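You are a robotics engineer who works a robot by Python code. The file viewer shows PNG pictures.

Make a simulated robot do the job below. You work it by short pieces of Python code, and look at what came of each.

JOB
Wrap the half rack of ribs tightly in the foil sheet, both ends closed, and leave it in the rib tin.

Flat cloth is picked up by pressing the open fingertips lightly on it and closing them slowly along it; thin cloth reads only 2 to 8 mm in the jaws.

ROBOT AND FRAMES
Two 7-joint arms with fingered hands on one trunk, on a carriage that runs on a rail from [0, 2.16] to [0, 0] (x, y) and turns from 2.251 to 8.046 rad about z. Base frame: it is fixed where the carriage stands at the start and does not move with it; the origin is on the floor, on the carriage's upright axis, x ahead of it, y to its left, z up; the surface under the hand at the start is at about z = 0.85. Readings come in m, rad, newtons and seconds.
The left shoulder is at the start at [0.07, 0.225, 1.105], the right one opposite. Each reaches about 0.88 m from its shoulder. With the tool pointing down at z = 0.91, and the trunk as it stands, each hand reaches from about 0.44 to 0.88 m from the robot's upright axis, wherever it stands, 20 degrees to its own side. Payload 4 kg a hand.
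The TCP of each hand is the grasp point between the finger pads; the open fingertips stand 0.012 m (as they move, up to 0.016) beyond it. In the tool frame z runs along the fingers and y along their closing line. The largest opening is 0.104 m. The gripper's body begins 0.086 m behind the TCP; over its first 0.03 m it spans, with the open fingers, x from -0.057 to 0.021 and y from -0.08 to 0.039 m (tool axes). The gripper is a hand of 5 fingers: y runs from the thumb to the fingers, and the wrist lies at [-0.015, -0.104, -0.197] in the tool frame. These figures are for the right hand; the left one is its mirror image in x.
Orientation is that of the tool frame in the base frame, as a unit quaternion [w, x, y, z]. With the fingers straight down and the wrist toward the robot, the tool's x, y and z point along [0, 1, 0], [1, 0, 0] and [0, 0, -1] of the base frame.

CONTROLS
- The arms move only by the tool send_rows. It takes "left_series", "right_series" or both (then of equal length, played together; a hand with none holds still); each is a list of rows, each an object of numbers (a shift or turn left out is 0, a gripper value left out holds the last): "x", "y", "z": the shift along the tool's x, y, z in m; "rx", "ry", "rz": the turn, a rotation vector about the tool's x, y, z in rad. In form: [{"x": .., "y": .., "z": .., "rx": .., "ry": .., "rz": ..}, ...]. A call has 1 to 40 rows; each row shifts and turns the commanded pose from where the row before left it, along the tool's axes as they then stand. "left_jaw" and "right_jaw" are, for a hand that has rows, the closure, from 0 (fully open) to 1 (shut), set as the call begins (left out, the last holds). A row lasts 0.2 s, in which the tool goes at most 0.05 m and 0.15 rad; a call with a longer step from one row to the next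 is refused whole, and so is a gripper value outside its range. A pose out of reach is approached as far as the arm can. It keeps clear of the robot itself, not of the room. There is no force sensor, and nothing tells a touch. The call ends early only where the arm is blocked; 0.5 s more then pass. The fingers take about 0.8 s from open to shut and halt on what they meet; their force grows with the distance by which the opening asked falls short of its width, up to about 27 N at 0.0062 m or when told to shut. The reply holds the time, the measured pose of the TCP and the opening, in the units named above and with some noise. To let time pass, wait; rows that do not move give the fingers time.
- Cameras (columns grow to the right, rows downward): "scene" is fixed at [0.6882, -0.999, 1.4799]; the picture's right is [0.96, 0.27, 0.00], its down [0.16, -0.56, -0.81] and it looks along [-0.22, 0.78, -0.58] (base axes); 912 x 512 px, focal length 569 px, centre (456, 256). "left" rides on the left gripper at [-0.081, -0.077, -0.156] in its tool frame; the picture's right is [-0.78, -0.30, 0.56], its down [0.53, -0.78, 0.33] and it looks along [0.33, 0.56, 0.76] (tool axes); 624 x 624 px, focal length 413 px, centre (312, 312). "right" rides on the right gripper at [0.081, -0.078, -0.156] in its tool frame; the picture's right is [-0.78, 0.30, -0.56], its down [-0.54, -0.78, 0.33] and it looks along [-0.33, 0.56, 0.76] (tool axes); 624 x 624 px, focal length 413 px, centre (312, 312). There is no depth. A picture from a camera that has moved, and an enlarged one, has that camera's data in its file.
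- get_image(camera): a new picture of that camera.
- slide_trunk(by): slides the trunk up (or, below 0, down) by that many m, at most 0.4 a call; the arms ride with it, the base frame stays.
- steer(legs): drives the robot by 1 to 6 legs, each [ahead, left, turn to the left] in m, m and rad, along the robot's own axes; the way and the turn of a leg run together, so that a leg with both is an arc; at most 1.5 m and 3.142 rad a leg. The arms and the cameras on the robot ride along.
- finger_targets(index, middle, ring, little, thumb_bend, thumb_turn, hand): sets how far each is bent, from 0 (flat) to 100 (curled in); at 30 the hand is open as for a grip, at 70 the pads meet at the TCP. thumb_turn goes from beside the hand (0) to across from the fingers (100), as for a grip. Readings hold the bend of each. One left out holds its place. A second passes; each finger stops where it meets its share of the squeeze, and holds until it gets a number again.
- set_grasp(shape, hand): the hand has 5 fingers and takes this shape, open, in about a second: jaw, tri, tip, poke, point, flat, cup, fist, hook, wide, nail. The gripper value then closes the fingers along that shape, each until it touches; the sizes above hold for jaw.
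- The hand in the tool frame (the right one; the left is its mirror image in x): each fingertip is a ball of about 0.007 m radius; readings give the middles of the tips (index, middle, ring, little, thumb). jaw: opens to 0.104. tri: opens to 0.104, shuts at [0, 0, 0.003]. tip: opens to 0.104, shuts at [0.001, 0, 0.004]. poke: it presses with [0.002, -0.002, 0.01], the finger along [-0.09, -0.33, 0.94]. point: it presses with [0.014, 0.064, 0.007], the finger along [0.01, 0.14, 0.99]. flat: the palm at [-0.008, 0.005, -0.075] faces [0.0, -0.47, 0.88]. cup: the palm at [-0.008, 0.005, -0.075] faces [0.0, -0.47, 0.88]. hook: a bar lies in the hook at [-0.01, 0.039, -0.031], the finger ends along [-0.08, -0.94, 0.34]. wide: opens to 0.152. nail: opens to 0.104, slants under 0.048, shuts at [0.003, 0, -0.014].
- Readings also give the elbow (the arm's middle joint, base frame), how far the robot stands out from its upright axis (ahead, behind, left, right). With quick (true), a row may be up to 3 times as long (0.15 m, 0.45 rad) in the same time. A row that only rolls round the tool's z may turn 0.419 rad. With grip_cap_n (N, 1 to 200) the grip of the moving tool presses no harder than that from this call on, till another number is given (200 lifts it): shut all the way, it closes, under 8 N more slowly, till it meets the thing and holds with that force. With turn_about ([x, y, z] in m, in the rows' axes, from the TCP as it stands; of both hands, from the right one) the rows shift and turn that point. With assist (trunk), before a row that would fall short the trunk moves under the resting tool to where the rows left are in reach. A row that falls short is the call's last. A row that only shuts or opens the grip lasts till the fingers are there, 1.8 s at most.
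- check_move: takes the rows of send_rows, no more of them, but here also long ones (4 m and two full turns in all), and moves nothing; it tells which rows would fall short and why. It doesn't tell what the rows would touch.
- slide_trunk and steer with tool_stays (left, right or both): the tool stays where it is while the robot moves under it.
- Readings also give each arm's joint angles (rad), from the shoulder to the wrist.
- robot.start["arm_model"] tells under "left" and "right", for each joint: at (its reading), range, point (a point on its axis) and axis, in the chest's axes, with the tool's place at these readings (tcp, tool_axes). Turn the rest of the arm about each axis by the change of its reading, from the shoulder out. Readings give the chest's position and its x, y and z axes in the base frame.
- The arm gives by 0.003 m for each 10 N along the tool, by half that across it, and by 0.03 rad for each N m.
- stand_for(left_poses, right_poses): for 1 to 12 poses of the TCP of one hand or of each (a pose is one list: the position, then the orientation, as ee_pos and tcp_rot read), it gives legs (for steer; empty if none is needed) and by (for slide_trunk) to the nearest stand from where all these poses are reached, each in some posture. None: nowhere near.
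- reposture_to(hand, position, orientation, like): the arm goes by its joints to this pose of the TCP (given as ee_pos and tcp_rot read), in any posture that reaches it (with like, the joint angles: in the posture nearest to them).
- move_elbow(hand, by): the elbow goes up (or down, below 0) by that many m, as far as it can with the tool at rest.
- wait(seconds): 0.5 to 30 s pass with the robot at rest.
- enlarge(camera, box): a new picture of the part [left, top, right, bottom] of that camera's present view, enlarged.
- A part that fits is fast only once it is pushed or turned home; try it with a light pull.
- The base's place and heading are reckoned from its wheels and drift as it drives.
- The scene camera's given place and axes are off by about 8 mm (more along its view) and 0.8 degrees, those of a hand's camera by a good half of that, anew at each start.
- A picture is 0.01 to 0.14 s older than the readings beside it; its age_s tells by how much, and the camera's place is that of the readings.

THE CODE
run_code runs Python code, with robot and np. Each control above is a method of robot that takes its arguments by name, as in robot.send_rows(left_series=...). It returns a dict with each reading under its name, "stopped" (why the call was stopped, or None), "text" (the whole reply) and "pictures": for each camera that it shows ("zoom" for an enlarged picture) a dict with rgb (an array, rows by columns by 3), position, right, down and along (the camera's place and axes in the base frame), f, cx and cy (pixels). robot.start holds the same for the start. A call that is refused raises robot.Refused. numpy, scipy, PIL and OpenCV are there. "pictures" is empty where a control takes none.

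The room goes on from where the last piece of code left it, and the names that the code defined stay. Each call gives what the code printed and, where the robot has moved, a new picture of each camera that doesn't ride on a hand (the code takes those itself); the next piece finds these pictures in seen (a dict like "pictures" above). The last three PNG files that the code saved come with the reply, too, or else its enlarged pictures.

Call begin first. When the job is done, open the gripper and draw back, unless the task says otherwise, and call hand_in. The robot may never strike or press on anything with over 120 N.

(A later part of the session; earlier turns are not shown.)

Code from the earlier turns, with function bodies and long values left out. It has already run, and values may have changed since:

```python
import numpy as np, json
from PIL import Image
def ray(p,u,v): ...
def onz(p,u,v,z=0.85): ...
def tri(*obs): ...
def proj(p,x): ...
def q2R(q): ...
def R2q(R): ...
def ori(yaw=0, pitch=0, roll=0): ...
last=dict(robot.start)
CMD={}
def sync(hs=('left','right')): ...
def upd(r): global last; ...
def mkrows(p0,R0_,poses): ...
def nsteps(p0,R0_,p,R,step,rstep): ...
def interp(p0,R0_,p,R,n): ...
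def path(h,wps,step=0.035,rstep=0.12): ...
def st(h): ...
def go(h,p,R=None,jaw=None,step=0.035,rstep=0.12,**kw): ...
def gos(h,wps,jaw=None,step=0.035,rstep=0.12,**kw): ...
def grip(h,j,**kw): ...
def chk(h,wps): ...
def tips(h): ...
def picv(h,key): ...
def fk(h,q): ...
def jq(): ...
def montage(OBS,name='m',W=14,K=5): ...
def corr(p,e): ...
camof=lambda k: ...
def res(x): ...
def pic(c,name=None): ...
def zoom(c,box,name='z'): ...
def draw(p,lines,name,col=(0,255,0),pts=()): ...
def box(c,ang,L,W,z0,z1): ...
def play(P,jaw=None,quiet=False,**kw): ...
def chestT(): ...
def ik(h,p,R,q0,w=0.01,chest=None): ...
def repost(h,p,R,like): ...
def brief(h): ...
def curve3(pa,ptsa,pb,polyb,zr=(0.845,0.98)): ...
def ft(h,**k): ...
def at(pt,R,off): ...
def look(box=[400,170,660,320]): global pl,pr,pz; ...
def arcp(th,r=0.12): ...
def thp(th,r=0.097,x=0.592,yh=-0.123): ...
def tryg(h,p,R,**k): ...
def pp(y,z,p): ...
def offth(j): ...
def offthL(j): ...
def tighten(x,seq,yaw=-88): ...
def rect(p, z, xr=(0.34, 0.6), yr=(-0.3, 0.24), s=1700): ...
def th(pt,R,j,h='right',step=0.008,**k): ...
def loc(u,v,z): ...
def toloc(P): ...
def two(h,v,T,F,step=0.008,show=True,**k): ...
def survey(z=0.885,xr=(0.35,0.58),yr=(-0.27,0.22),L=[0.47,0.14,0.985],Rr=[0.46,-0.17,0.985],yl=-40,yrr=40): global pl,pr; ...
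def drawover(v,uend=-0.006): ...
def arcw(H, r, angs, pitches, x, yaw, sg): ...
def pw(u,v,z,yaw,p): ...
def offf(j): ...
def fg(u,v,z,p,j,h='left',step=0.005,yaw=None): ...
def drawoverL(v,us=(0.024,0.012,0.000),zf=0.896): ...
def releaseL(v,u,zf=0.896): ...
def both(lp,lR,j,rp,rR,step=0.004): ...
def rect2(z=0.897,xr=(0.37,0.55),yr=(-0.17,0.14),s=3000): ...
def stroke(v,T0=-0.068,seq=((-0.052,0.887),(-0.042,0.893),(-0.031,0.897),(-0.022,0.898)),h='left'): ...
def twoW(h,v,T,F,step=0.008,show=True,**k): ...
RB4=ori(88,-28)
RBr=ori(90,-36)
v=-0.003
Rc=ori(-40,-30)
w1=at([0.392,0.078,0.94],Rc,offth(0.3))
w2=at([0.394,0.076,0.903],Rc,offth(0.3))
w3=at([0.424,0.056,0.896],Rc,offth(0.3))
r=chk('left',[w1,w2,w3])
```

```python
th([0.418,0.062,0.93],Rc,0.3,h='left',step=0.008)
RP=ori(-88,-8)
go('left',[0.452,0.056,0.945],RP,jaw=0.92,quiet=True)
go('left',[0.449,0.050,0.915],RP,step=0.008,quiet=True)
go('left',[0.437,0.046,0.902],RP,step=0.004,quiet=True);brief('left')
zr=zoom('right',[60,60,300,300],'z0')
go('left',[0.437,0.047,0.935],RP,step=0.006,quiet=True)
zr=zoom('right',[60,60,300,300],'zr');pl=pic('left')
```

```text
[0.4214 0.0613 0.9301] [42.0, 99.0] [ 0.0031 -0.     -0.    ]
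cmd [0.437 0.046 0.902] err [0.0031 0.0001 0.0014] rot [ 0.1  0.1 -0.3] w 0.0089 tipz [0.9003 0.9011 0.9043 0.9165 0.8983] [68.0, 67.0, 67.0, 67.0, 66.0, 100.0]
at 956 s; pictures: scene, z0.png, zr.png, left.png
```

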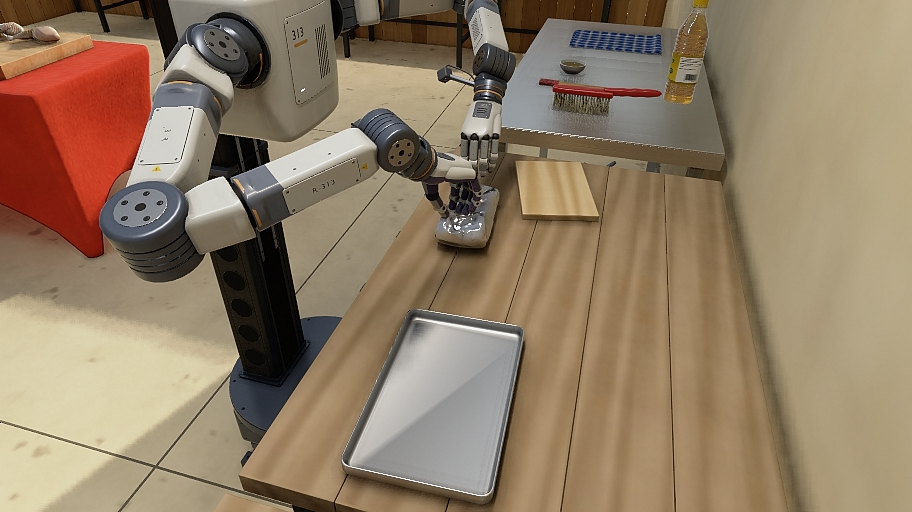

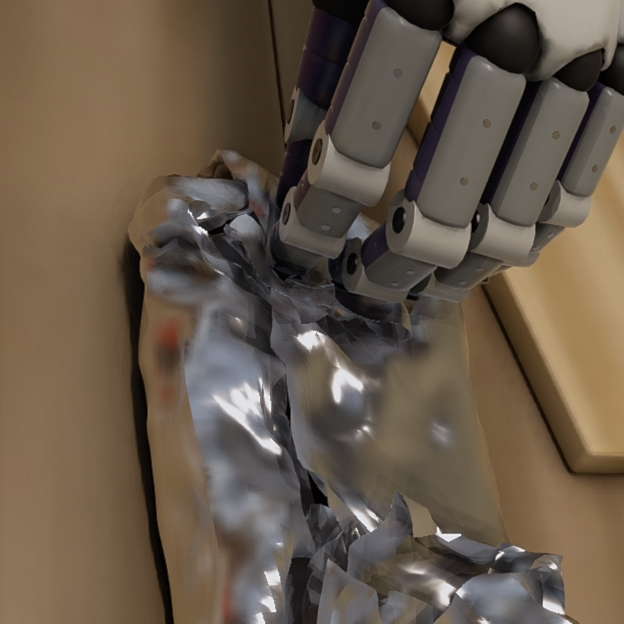

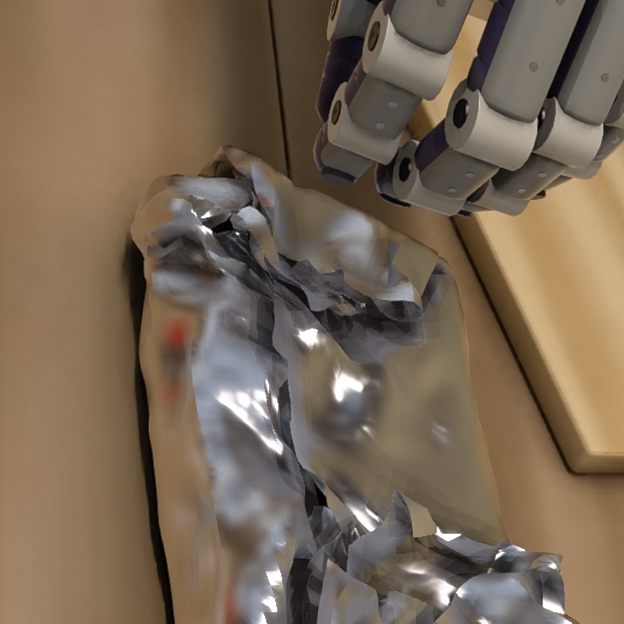

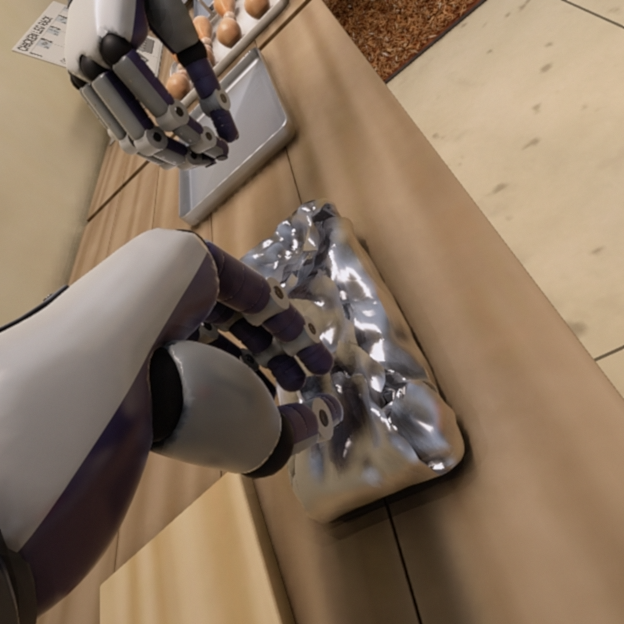

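```python
go('left',[0.45,0.10,0.975],ori(-70,-10),quiet=True)
go('right',[0.465,-0.086,0.95],ori(6,0),jaw=0.47,quiet=True);print(tips('right'),last['right_elbow'])
go('right',[0.465,-0.084,0.902],ori(6,0),step=0.006,quiet=True);brief('right')
pz=zoom('scene',[400,170,560,270],'z0')
go('right',[0.465,-0.084,0.94],ori(6,0),step=0.008,quiet=True)
pz=zoom('scene',[400,170,560,270]);pr=pic('right')
```

```text
[[ 0.4993 -0.0738  0.9464]
 [ 0.5022 -0.0914  0.9457]
 [ 0.5041 -0.1074  0.9493]
 [ 0.5075 -0.1225  0.9612]
 [ 0.43   -0.0885  0.9466]] [0.2977, -0.3984, 1.0179]
cmd [ 0.465 -0.084  0.902] err [ 0.0013  0.0015 -0.0004] rot [-0.3  0.4 -0.3] w 0.0551 tipz [0.8985 0.8978 0.9014 0.9133 0.8984] [49.0, 49.0, 49.0, 49.0, 49.0, 100.0]
at 963 s; pictures: scene, z0.png, z.png, right.png
```

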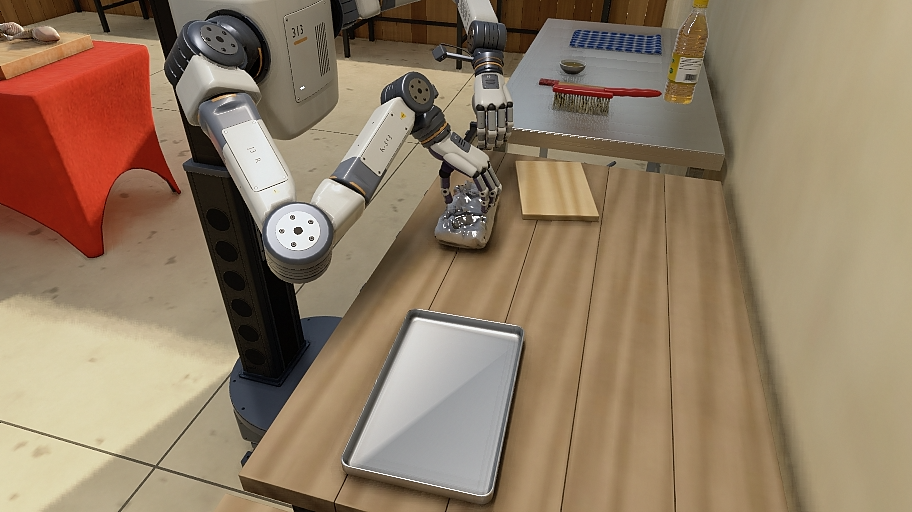

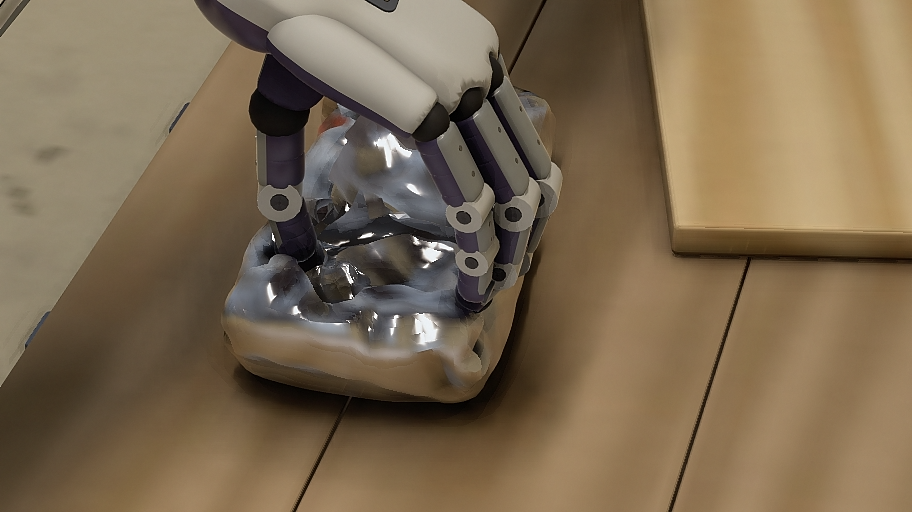

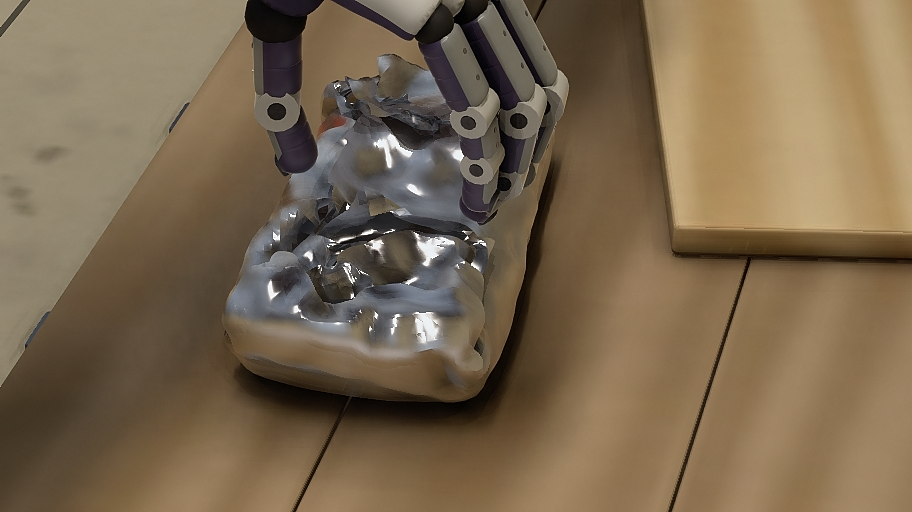

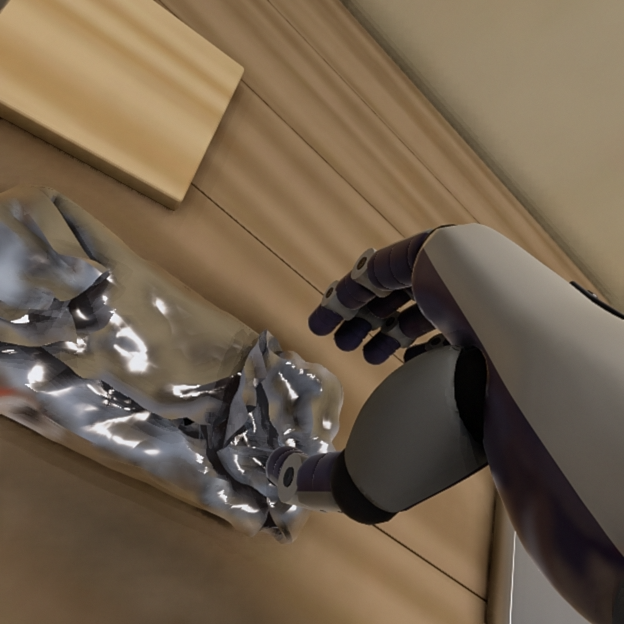

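```python
go('right',[0.50,-0.20,1.0],ori(10,0),quiet=True)
go('right',[0.55,-0.52,1.07],ori(0,0),quiet=True,step=0.045)
pr=pic('right')
ps=pic('scene','')
im=rect(ps,0.875,xr=(0.38,0.70),yr=(-0.70,-0.26),s=1800);im2=rect(pr,0.875,xr=(0.38,0.70),yr=(-0.70,-0.26),s=1800)
Image.fromarray(np.vstack([im,im2])).save('rect.png')
pl=pic('left')
```

```text
at 967 s; pictures: scene, right.png, rect.png, left.png
```

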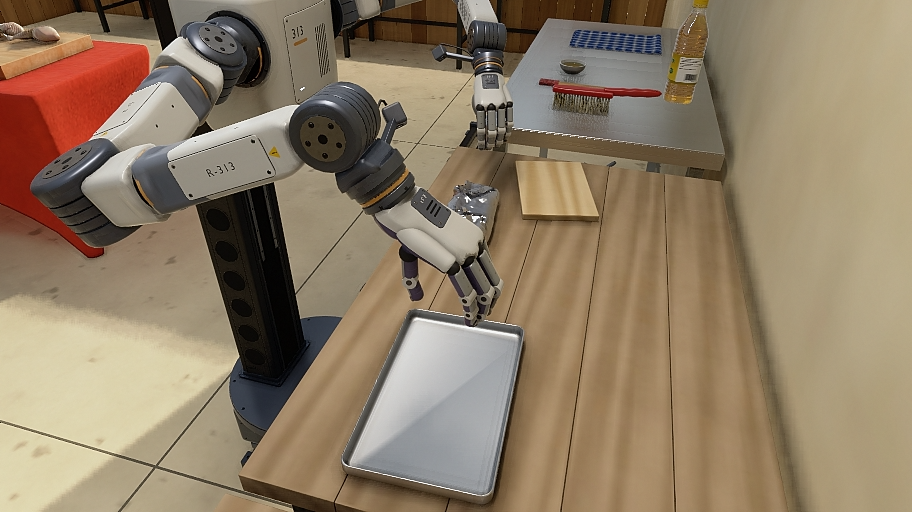

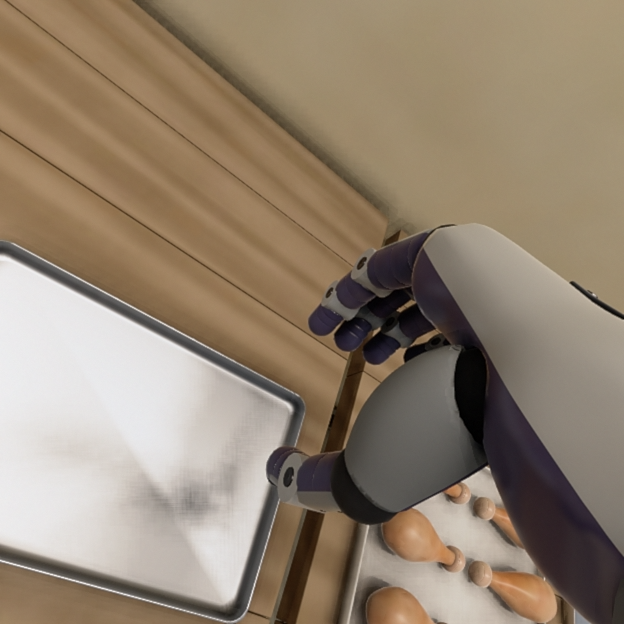

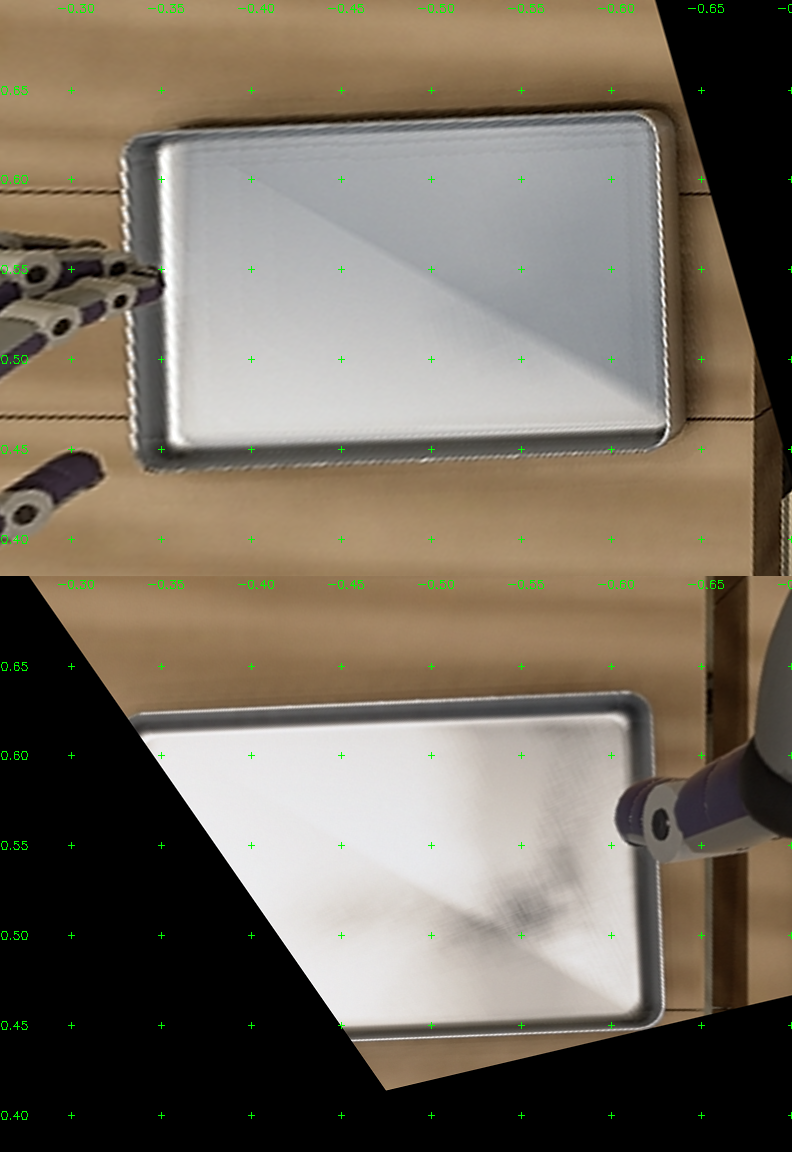

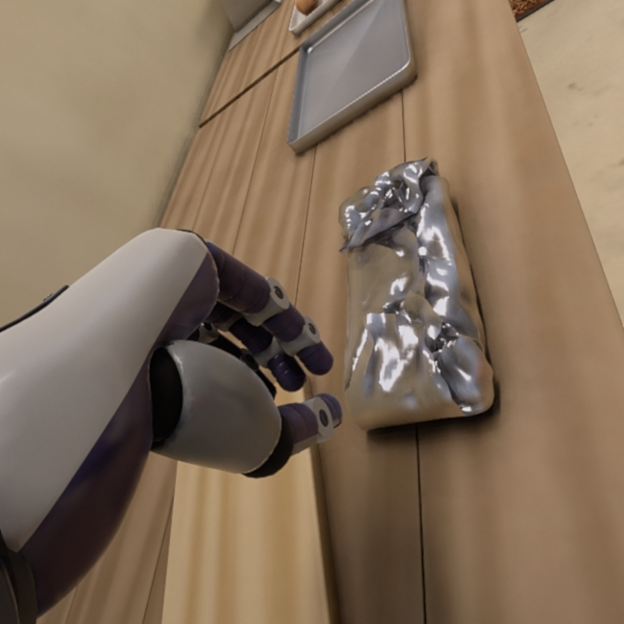

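```python
go('left',[0.46,0.20,0.975],ori(-75,-18),quiet=True)
go('right',[0.48,-0.15,0.98],ori(8,0),quiet=True,step=0.045)
upd(robot.set_grasp(shape='wide',hand='right'))
Rg=ori(5,0)
r=chk('right',[([0.453,-0.022,0.935],Rg),([0.453,-0.022,0.867],Rg),([0.453,-0.022,0.93],Rg),([0.537,-0.475,0.93],ori(2,0)),([0.537,-0.475,0.868],ori(2,0))])
if 'every row' in r['text']:
    go('right',[0.453,-0.022,0.935],Rg,jaw=0.2,quiet=True);print(tips('right'),last['right_elbow'])
pl=pic('left');pr=pic('right')
a=rect(pl,0.872,xr=(0.36,0.56),yr=(-0.2,0.16),s=2400);b=rect(pr,0.872,xr=(0.36,0.56),yr=(-0.2,0.16),s=2400)
Image.fromarray(np.vstack([a,b])).save('rect.png')
```

```text
every row is in reach
right fingertips at the last pose, as now bent (base frame): [[0.621, -0.464, 0.882], [0.623, -0.481, 0.88], [0.621, -0.497, 0.882], [0.616, -0.515, 0.901], [0.458, -0.477, 0.881]]
[[ 0.5213 -0.0066  0.94  ]
 [ 0.5238 -0.0236  0.9383]
 [ 0.5269 -0.0392  0.943 ]
 [ 0.524  -0.0558  0.9622]
 [ 0.3877 -0.025   0.9394]] [0.3252, -0.3362, 1.0043]
at 972 s; pictures: scene, left.png, right.png, rect.png
```

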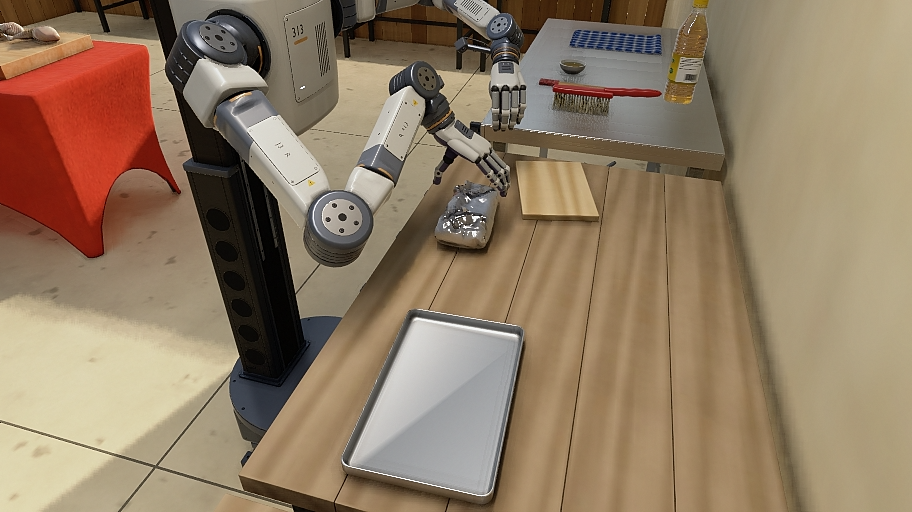

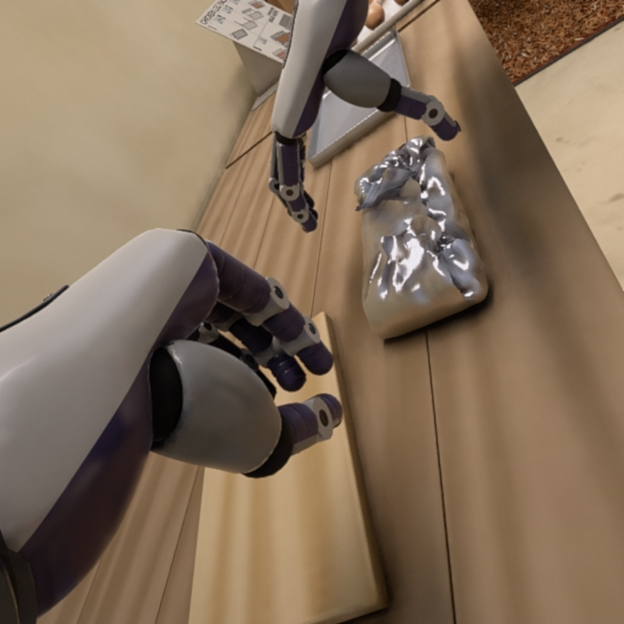

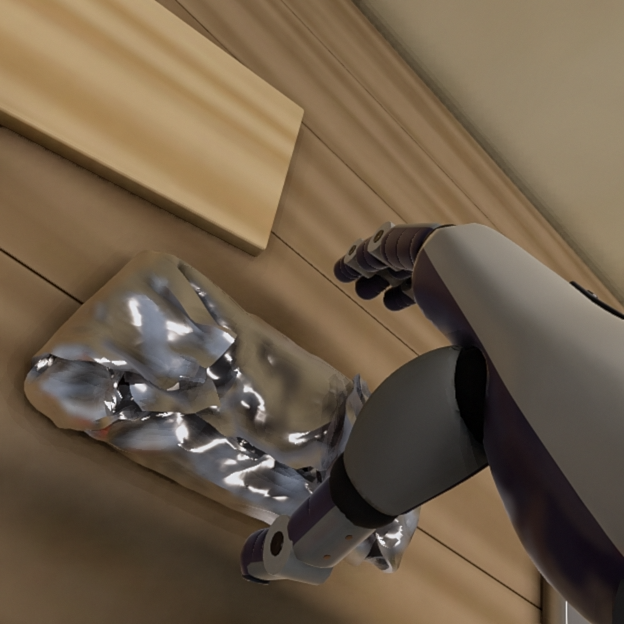

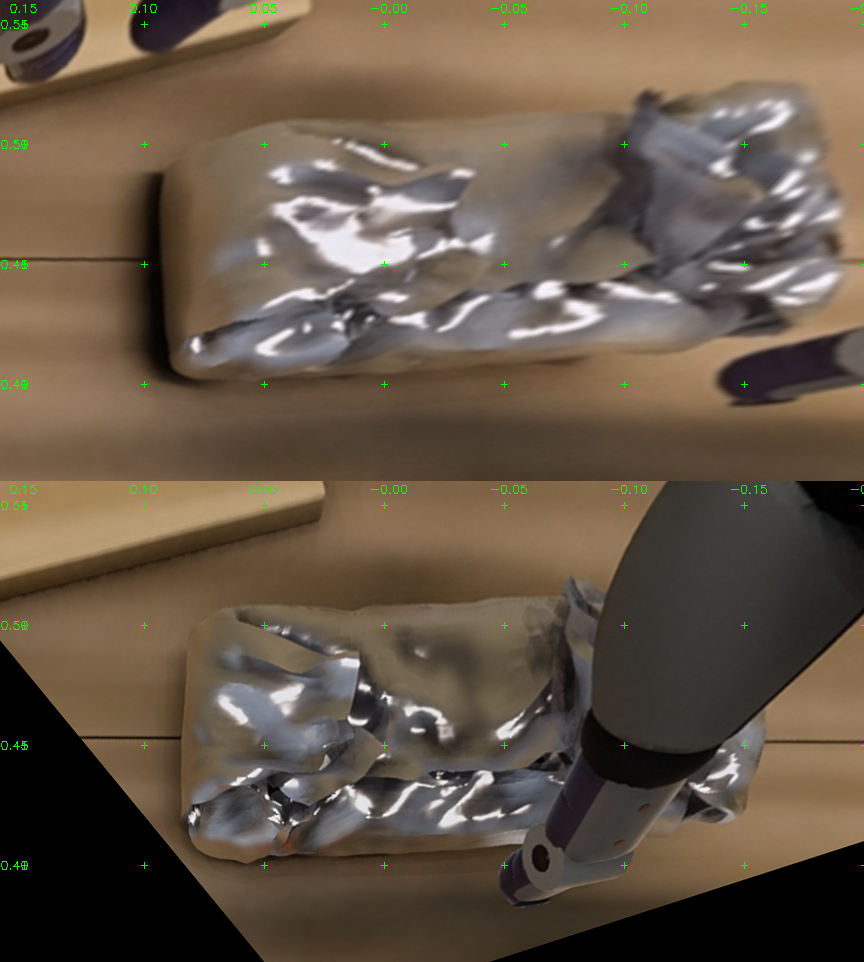

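```python
Rg=ori(4,0)
go('right',[0.455,-0.023,0.867],Rg,jaw=0.24,step=0.012,quiet=True);print(tips('right'),last['right_elbow'])
grip('right',1.0,grip_cap_n=14,quiet=True);brief('right')
for i in range(2):
    upd(robot.wait(seconds=0.6));brief('right')
print(tips('right'))
pr=pic('right');zl=zoom('left',[280,80,560,360],'zl')
```

```text
[[ 0.5196 -0.0121  0.8685]
 [ 0.5214 -0.0284  0.8666]
 [ 0.5237 -0.0446  0.8698]
 [ 0.5217 -0.0608  0.8903]
 [ 0.3905 -0.0275  0.8698]] [0.2999, -0.3486, 0.982]
cmd [ 0.455 -0.023  0.867] err [0.0006 0.0008 0.0009] rot [-0.   0.  -0.2] w 0.0904 tipz [0.8648 0.8642 0.8672 0.8868 0.8668] [37.0, 36.0, 37.0, 32.0, 0.0, 97.0]
cmd [ 0.455 -0.023  0.867] err [0.001  0.0009 0.0002] rot [-0.   0.  -0.2] w 0.0837 tipz [0.8641 0.8642 0.8676 0.8884 0.8662] [39.0, 42.0, 43.0, 27.0, 35.0, 97.0]
cmd [ 0.455 -0.023  0.867] err [0.001  0.0009 0.0002] rot [-0.1  0.1 -0.2] w 0.0904 tipz [0.8642 0.8634 0.8667 0.8884 0.8671] [39.0, 45.0, 46.0, 27.0, 36.0, 97.0]
[[ 0.5032 -0.0128  0.8642]
 [ 0.4963 -0.031   0.8634]
 [ 0.4968 -0.0468  0.8667]
 [ 0.5173 -0.0606  0.8884]
 [ 0.3932 -0.0263  0.8671]]
at 977 s; pictures: scene, right.png, zl.png
```

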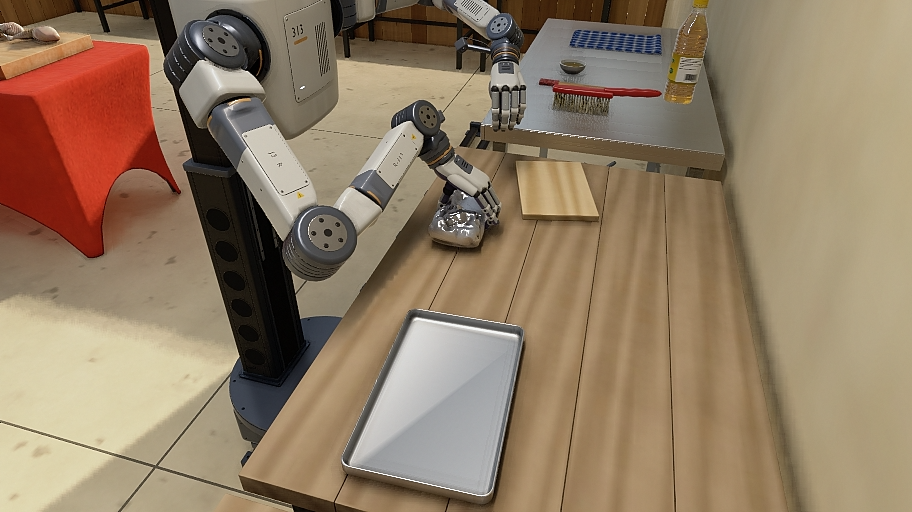

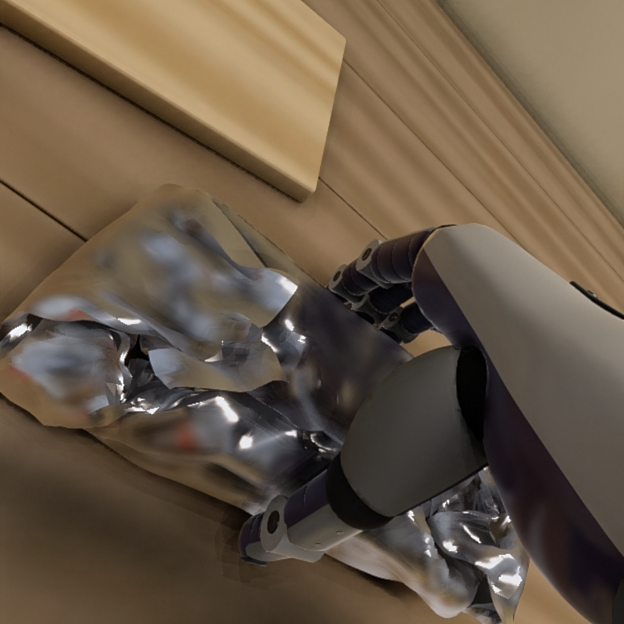

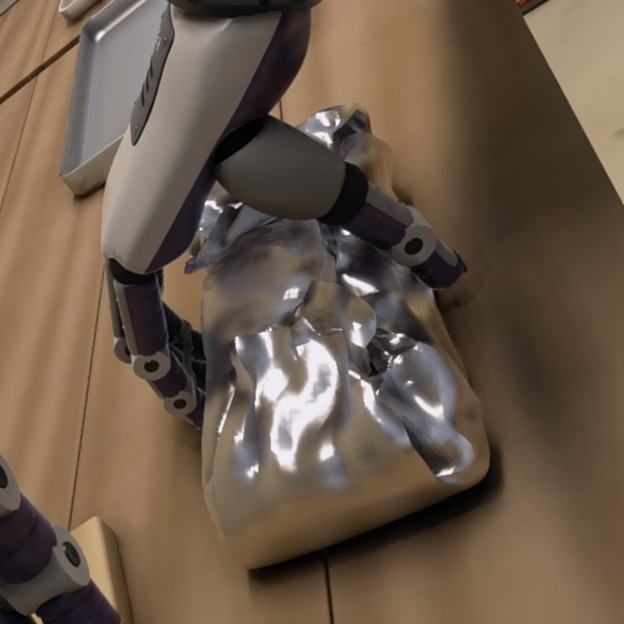

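```python
grip('right',1.0,grip_cap_n=4,quiet=True)
grip('right',0.15,quiet=True);print(tips('right'),last['right_bend'])
pl=pic('left');pr=pic('right')
a=rect(pl,0.872,xr=(0.36,0.56),yr=(-0.2,0.16),s=2400);b=rect(pr,0.872,xr=(0.36,0.56),yr=(-0.2,0.16),s=2400)
Image.fromarray(np.vstack([a,b])).save('rect.png')
```

```text
[[ 0.5268 -0.0109  0.8728]
 [ 0.5276 -0.0279  0.8712]
 [ 0.5301 -0.0434  0.8741]
 [ 0.5267 -0.0596  0.8949]
 [ 0.3837 -0.0279  0.8725]] [23.0, 24.0, 22.0, 15.0, 0.0, 100.0]
at 978 s; pictures: scene, left.png, right.png, rect.png
```

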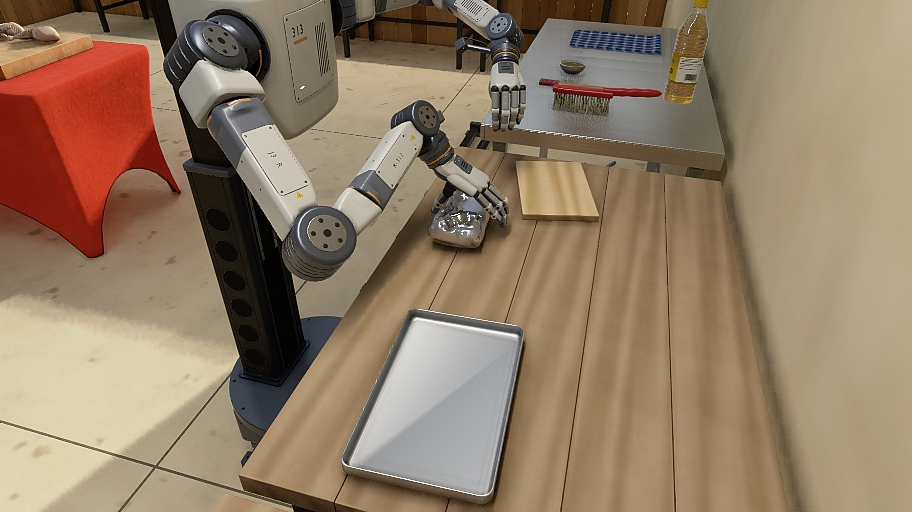

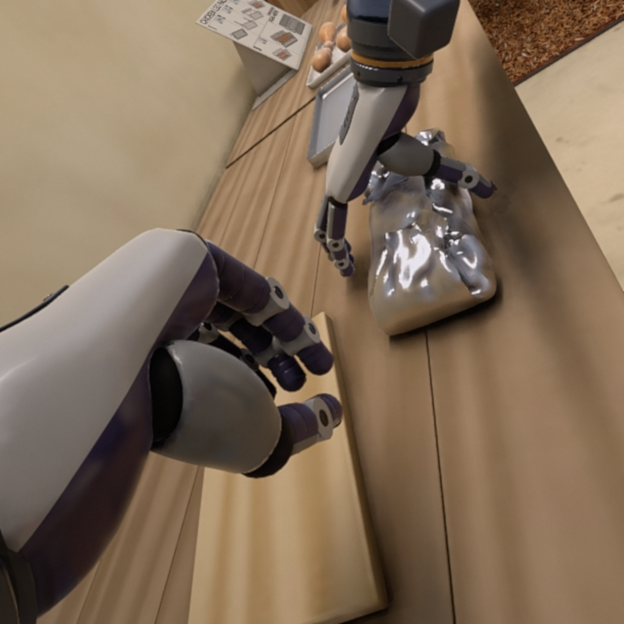

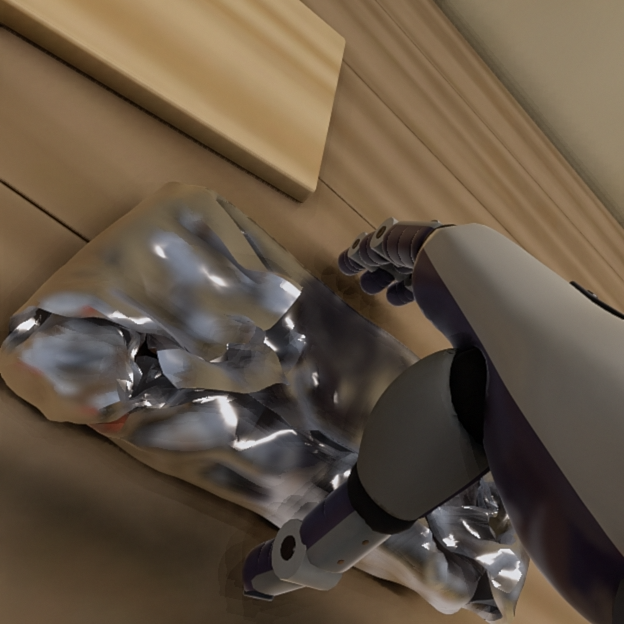

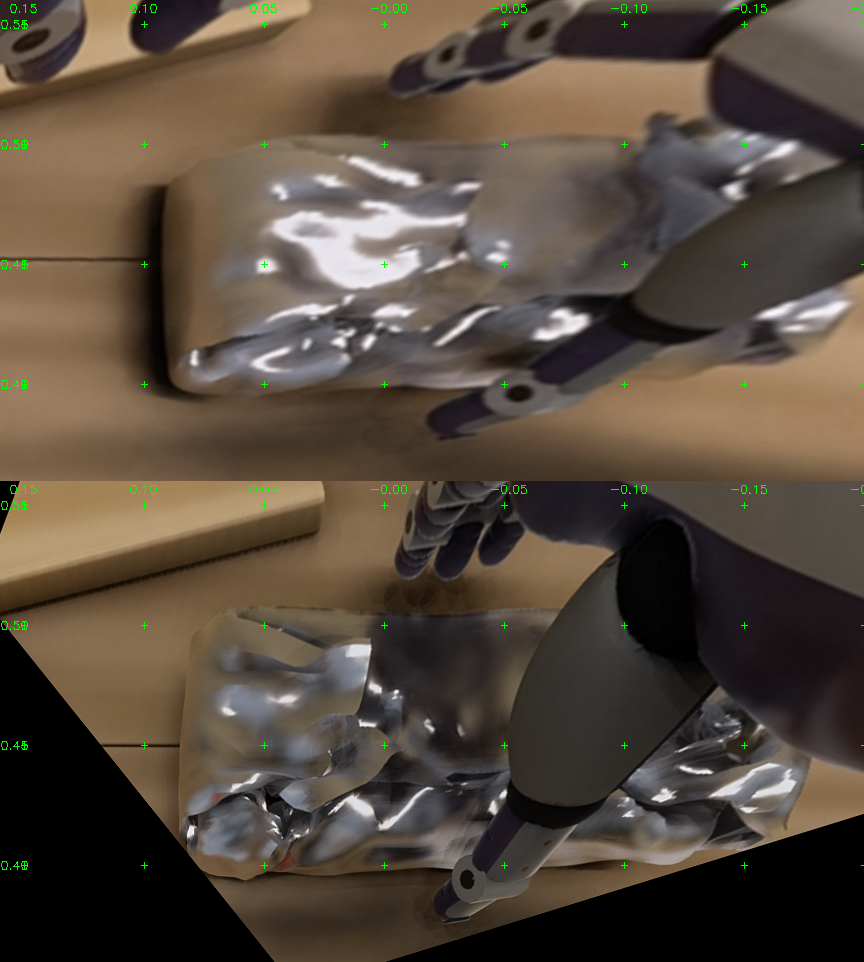

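```python
print(CMD)
brief('right'); print(tips('right'))
pic('right','r.png'); pic('scene','s.png')
```

```text
{'left': (array([0.46 , 0.2  , 0.975]), Rotation.from_matrix(array([[ 0.9659,  0.2462,  0.08  ],
                            [ 0.2588, -0.9187, -0.2985],
                            [ 0.    ,  0.309 , -0.9511]]))), 'right': (array([ 0.455, -0.023,  0.867]), Rotation.from_matrix(array([[-0.0698,  0.9976, -0.    ],
                            [ 0.9976,  0.0698, -0.    ],
                            [-0.    , -0.    , -1.    ]])))}
cmd [ 0.455 -0.023  0.867] err [0.0011 0.0012 0.0005] rot [-0.3  0.2 -0.3] w 0.1289 tipz [0.8728 0.8712 0.8741 0.8949 0.8725] [23.0, 24.0, 22.0, 15.0, 0.0, 100.0]
[[ 0.5268 -0.0109  0.8728]
 [ 0.5276 -0.0279  0.8712]
 [ 0.5301 -0.0434  0.8741]
 [ 0.5267 -0.0596  0.8949]
 [ 0.3837 -0.0279  0.8725]]
at 978 s; pictures: r.png.png, s.png.png
```

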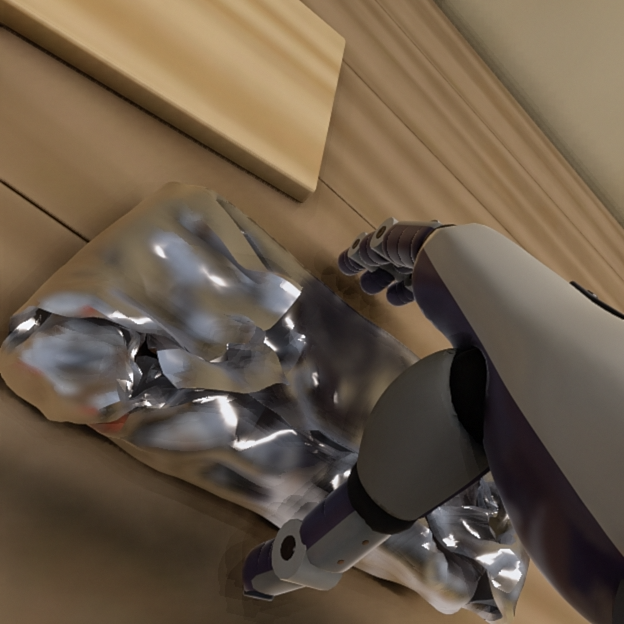

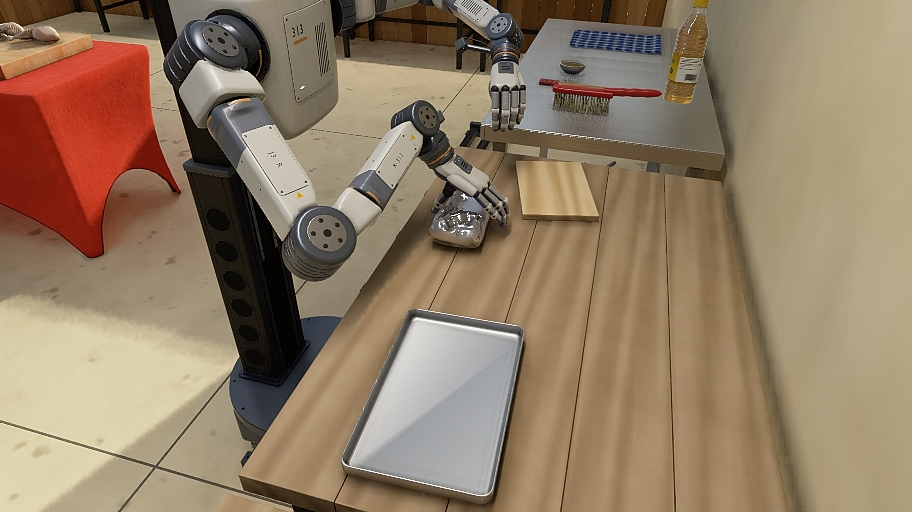

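```python
go('right',[0.443,-0.021,0.867],ori(1,0),step=0.01)
grip('right',0.24,grip_cap_n=14)
upd(robot.wait(seconds=0.5))
brief('right'); print(tips('right'))
pr=pic('right','r'); pz=zoom('scene',[400,160,560,270],'z')
```

```text
right t 979.0 pos [ 0.4443 -0.0214  0.8685] err [ 0.0013 -0.0004  0.0015] roterr [-0.2  0.2 -0.5] w 0.1286 bend [23.0, 23.0, 22.0, 15.0, 0.0, 100.0] stop None
right t 980.3 pos [ 0.4445 -0.0214  0.8683] err [ 0.0015 -0.0004  0.0013] roterr [-0.3  0.2  0. ] w 0.1144 bend [30.0, 28.0, 29.0, 28.0, 38.0, 98.0] stop None
cmd [ 0.443 -0.021  0.867] err [ 0.0014 -0.0003  0.0013] rot [-0.3  0.2  0. ] w 0.1157 tipz [0.869  0.8674 0.8715 0.8914 0.8699] [28.0, 27.0, 27.0, 25.0, 16.0, 97.0]
[[ 0.5087 -0.0147  0.869 ]
 [ 0.5096 -0.0307  0.8674]
 [ 0.5097 -0.0475  0.8715]
 [ 0.5073 -0.0642  0.8914]
 [ 0.3788 -0.0218  0.8699]]
at 981 s; pictures: scene, r.png, z.png
```

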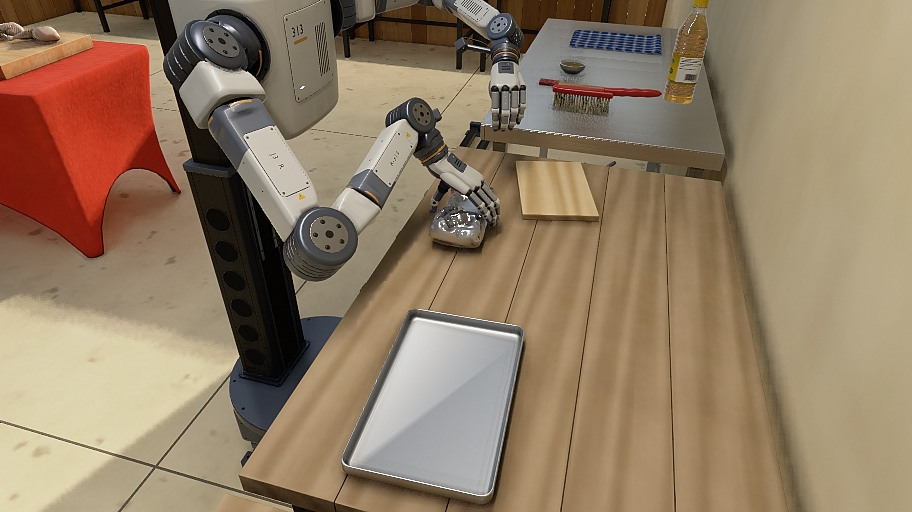

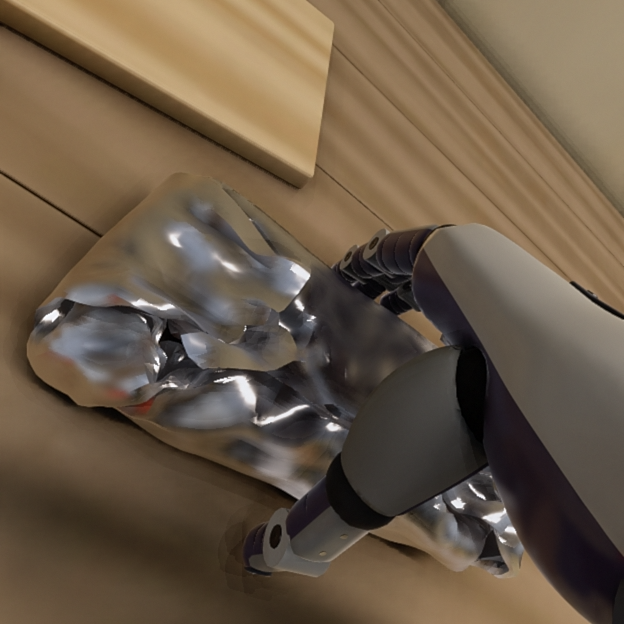

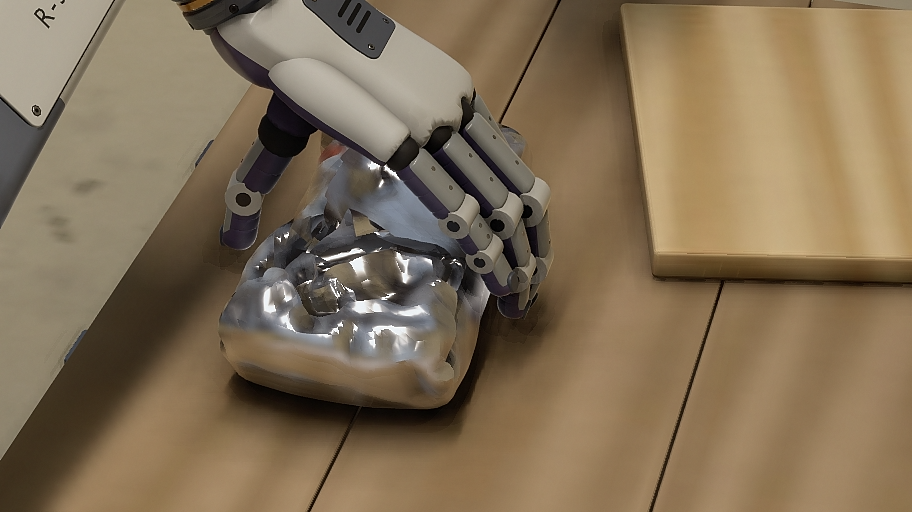

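```python
grip('right',1.0,grip_cap_n=14)
brief('right')
for k in range(2):
    upd(robot.wait(seconds=0.6)); brief('right')
print(tips('right'))
pr=pic('right','r'); pz=zoom('scene',[400,160,560,270],'z')
```

```text
right t 982.6 pos [ 0.4454 -0.0206  0.8672] err [0.0024 0.0004 0.0002] roterr [-0.2  0.3  0. ] w 0.0814 bend [38.0, 37.0, 38.0, 30.0, 39.0, 98.0] stop None
cmd [ 0.443 -0.021  0.867] err [0.0024 0.0004 0.0002] rot [-0.2  0.3  0. ] w 0.0814 tipz [0.8632 0.8629 0.8676 0.8864 0.8657] [38.0, 37.0, 38.0, 30.0, 39.0, 98.0]
cmd [ 0.443 -0.021  0.867] err [-0.0001  0.0009  0.0024] rot [-0.1  0.2  0. ] w 0.0814 tipz [0.8658 0.8654 0.8694 0.8893 0.867 ] [37.0, 37.0, 37.0, 30.0, 43.0, 98.0]
cmd [ 0.443 -0.021  0.867] err [-0.0002  0.0009  0.0022] rot [ 0.1  0.2 -0.1] w 0.0811 tipz [0.8655 0.8651 0.869  0.8889 0.867 ] [37.0, 37.0, 37.0, 29.0, 43.0, 98.0]
[[ 0.4926 -0.0143  0.8655]
 [ 0.494  -0.0299  0.8651]
 [ 0.4931 -0.0467  0.869 ]
 [ 0.502  -0.0622  0.8889]
 [ 0.3943 -0.0203  0.867 ]]
at 985 s; pictures: scene, r.png, z.png
```

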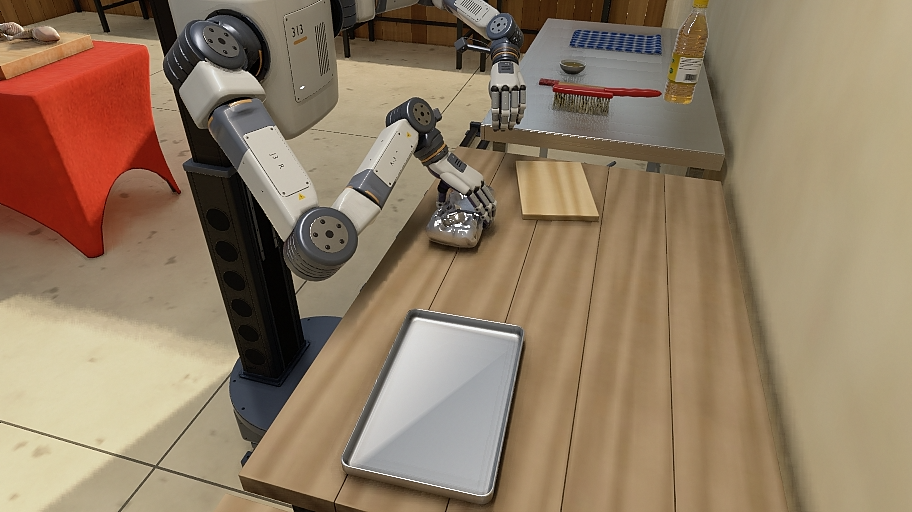

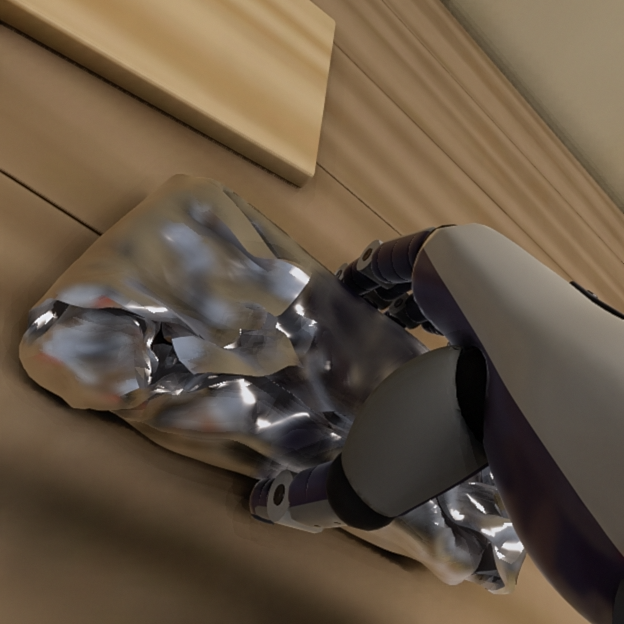

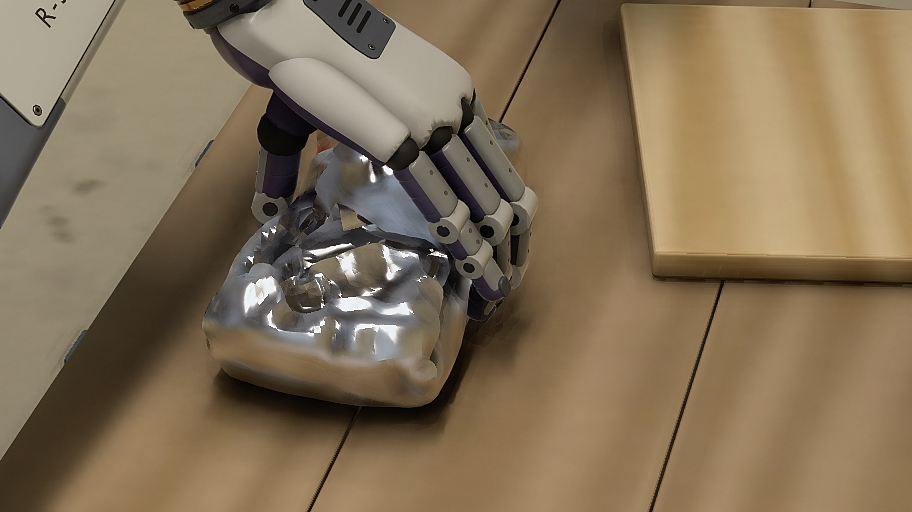

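```python
go('right',[0.443,-0.021,0.879],ori(1,0),step=0.003)
upd(robot.wait(seconds=0.6)); brief('right')
pr=pic('right','r'); pz=zoom('scene',[400,160,560,270],'z')
```

```text
right t 987.5 pos [ 0.4444 -0.0204  0.8797] err [0.0014 0.0006 0.0007] roterr [-0.2  0.2  0. ] w 0.0803 bend [37.0, 37.0, 37.0, 43.0, 42.0, 98.0] stop None
cmd [ 0.443 -0.021  0.879] err [0.0016 0.0006 0.0009] rot [-0.2  0.2  0. ] w 0.0803 tipz [0.8764 0.8765 0.88   0.8942 0.8772] [37.0, 37.0, 37.0, 43.0, 42.0, 98.0]
at 988 s; pictures: scene, r.png, z.png
```

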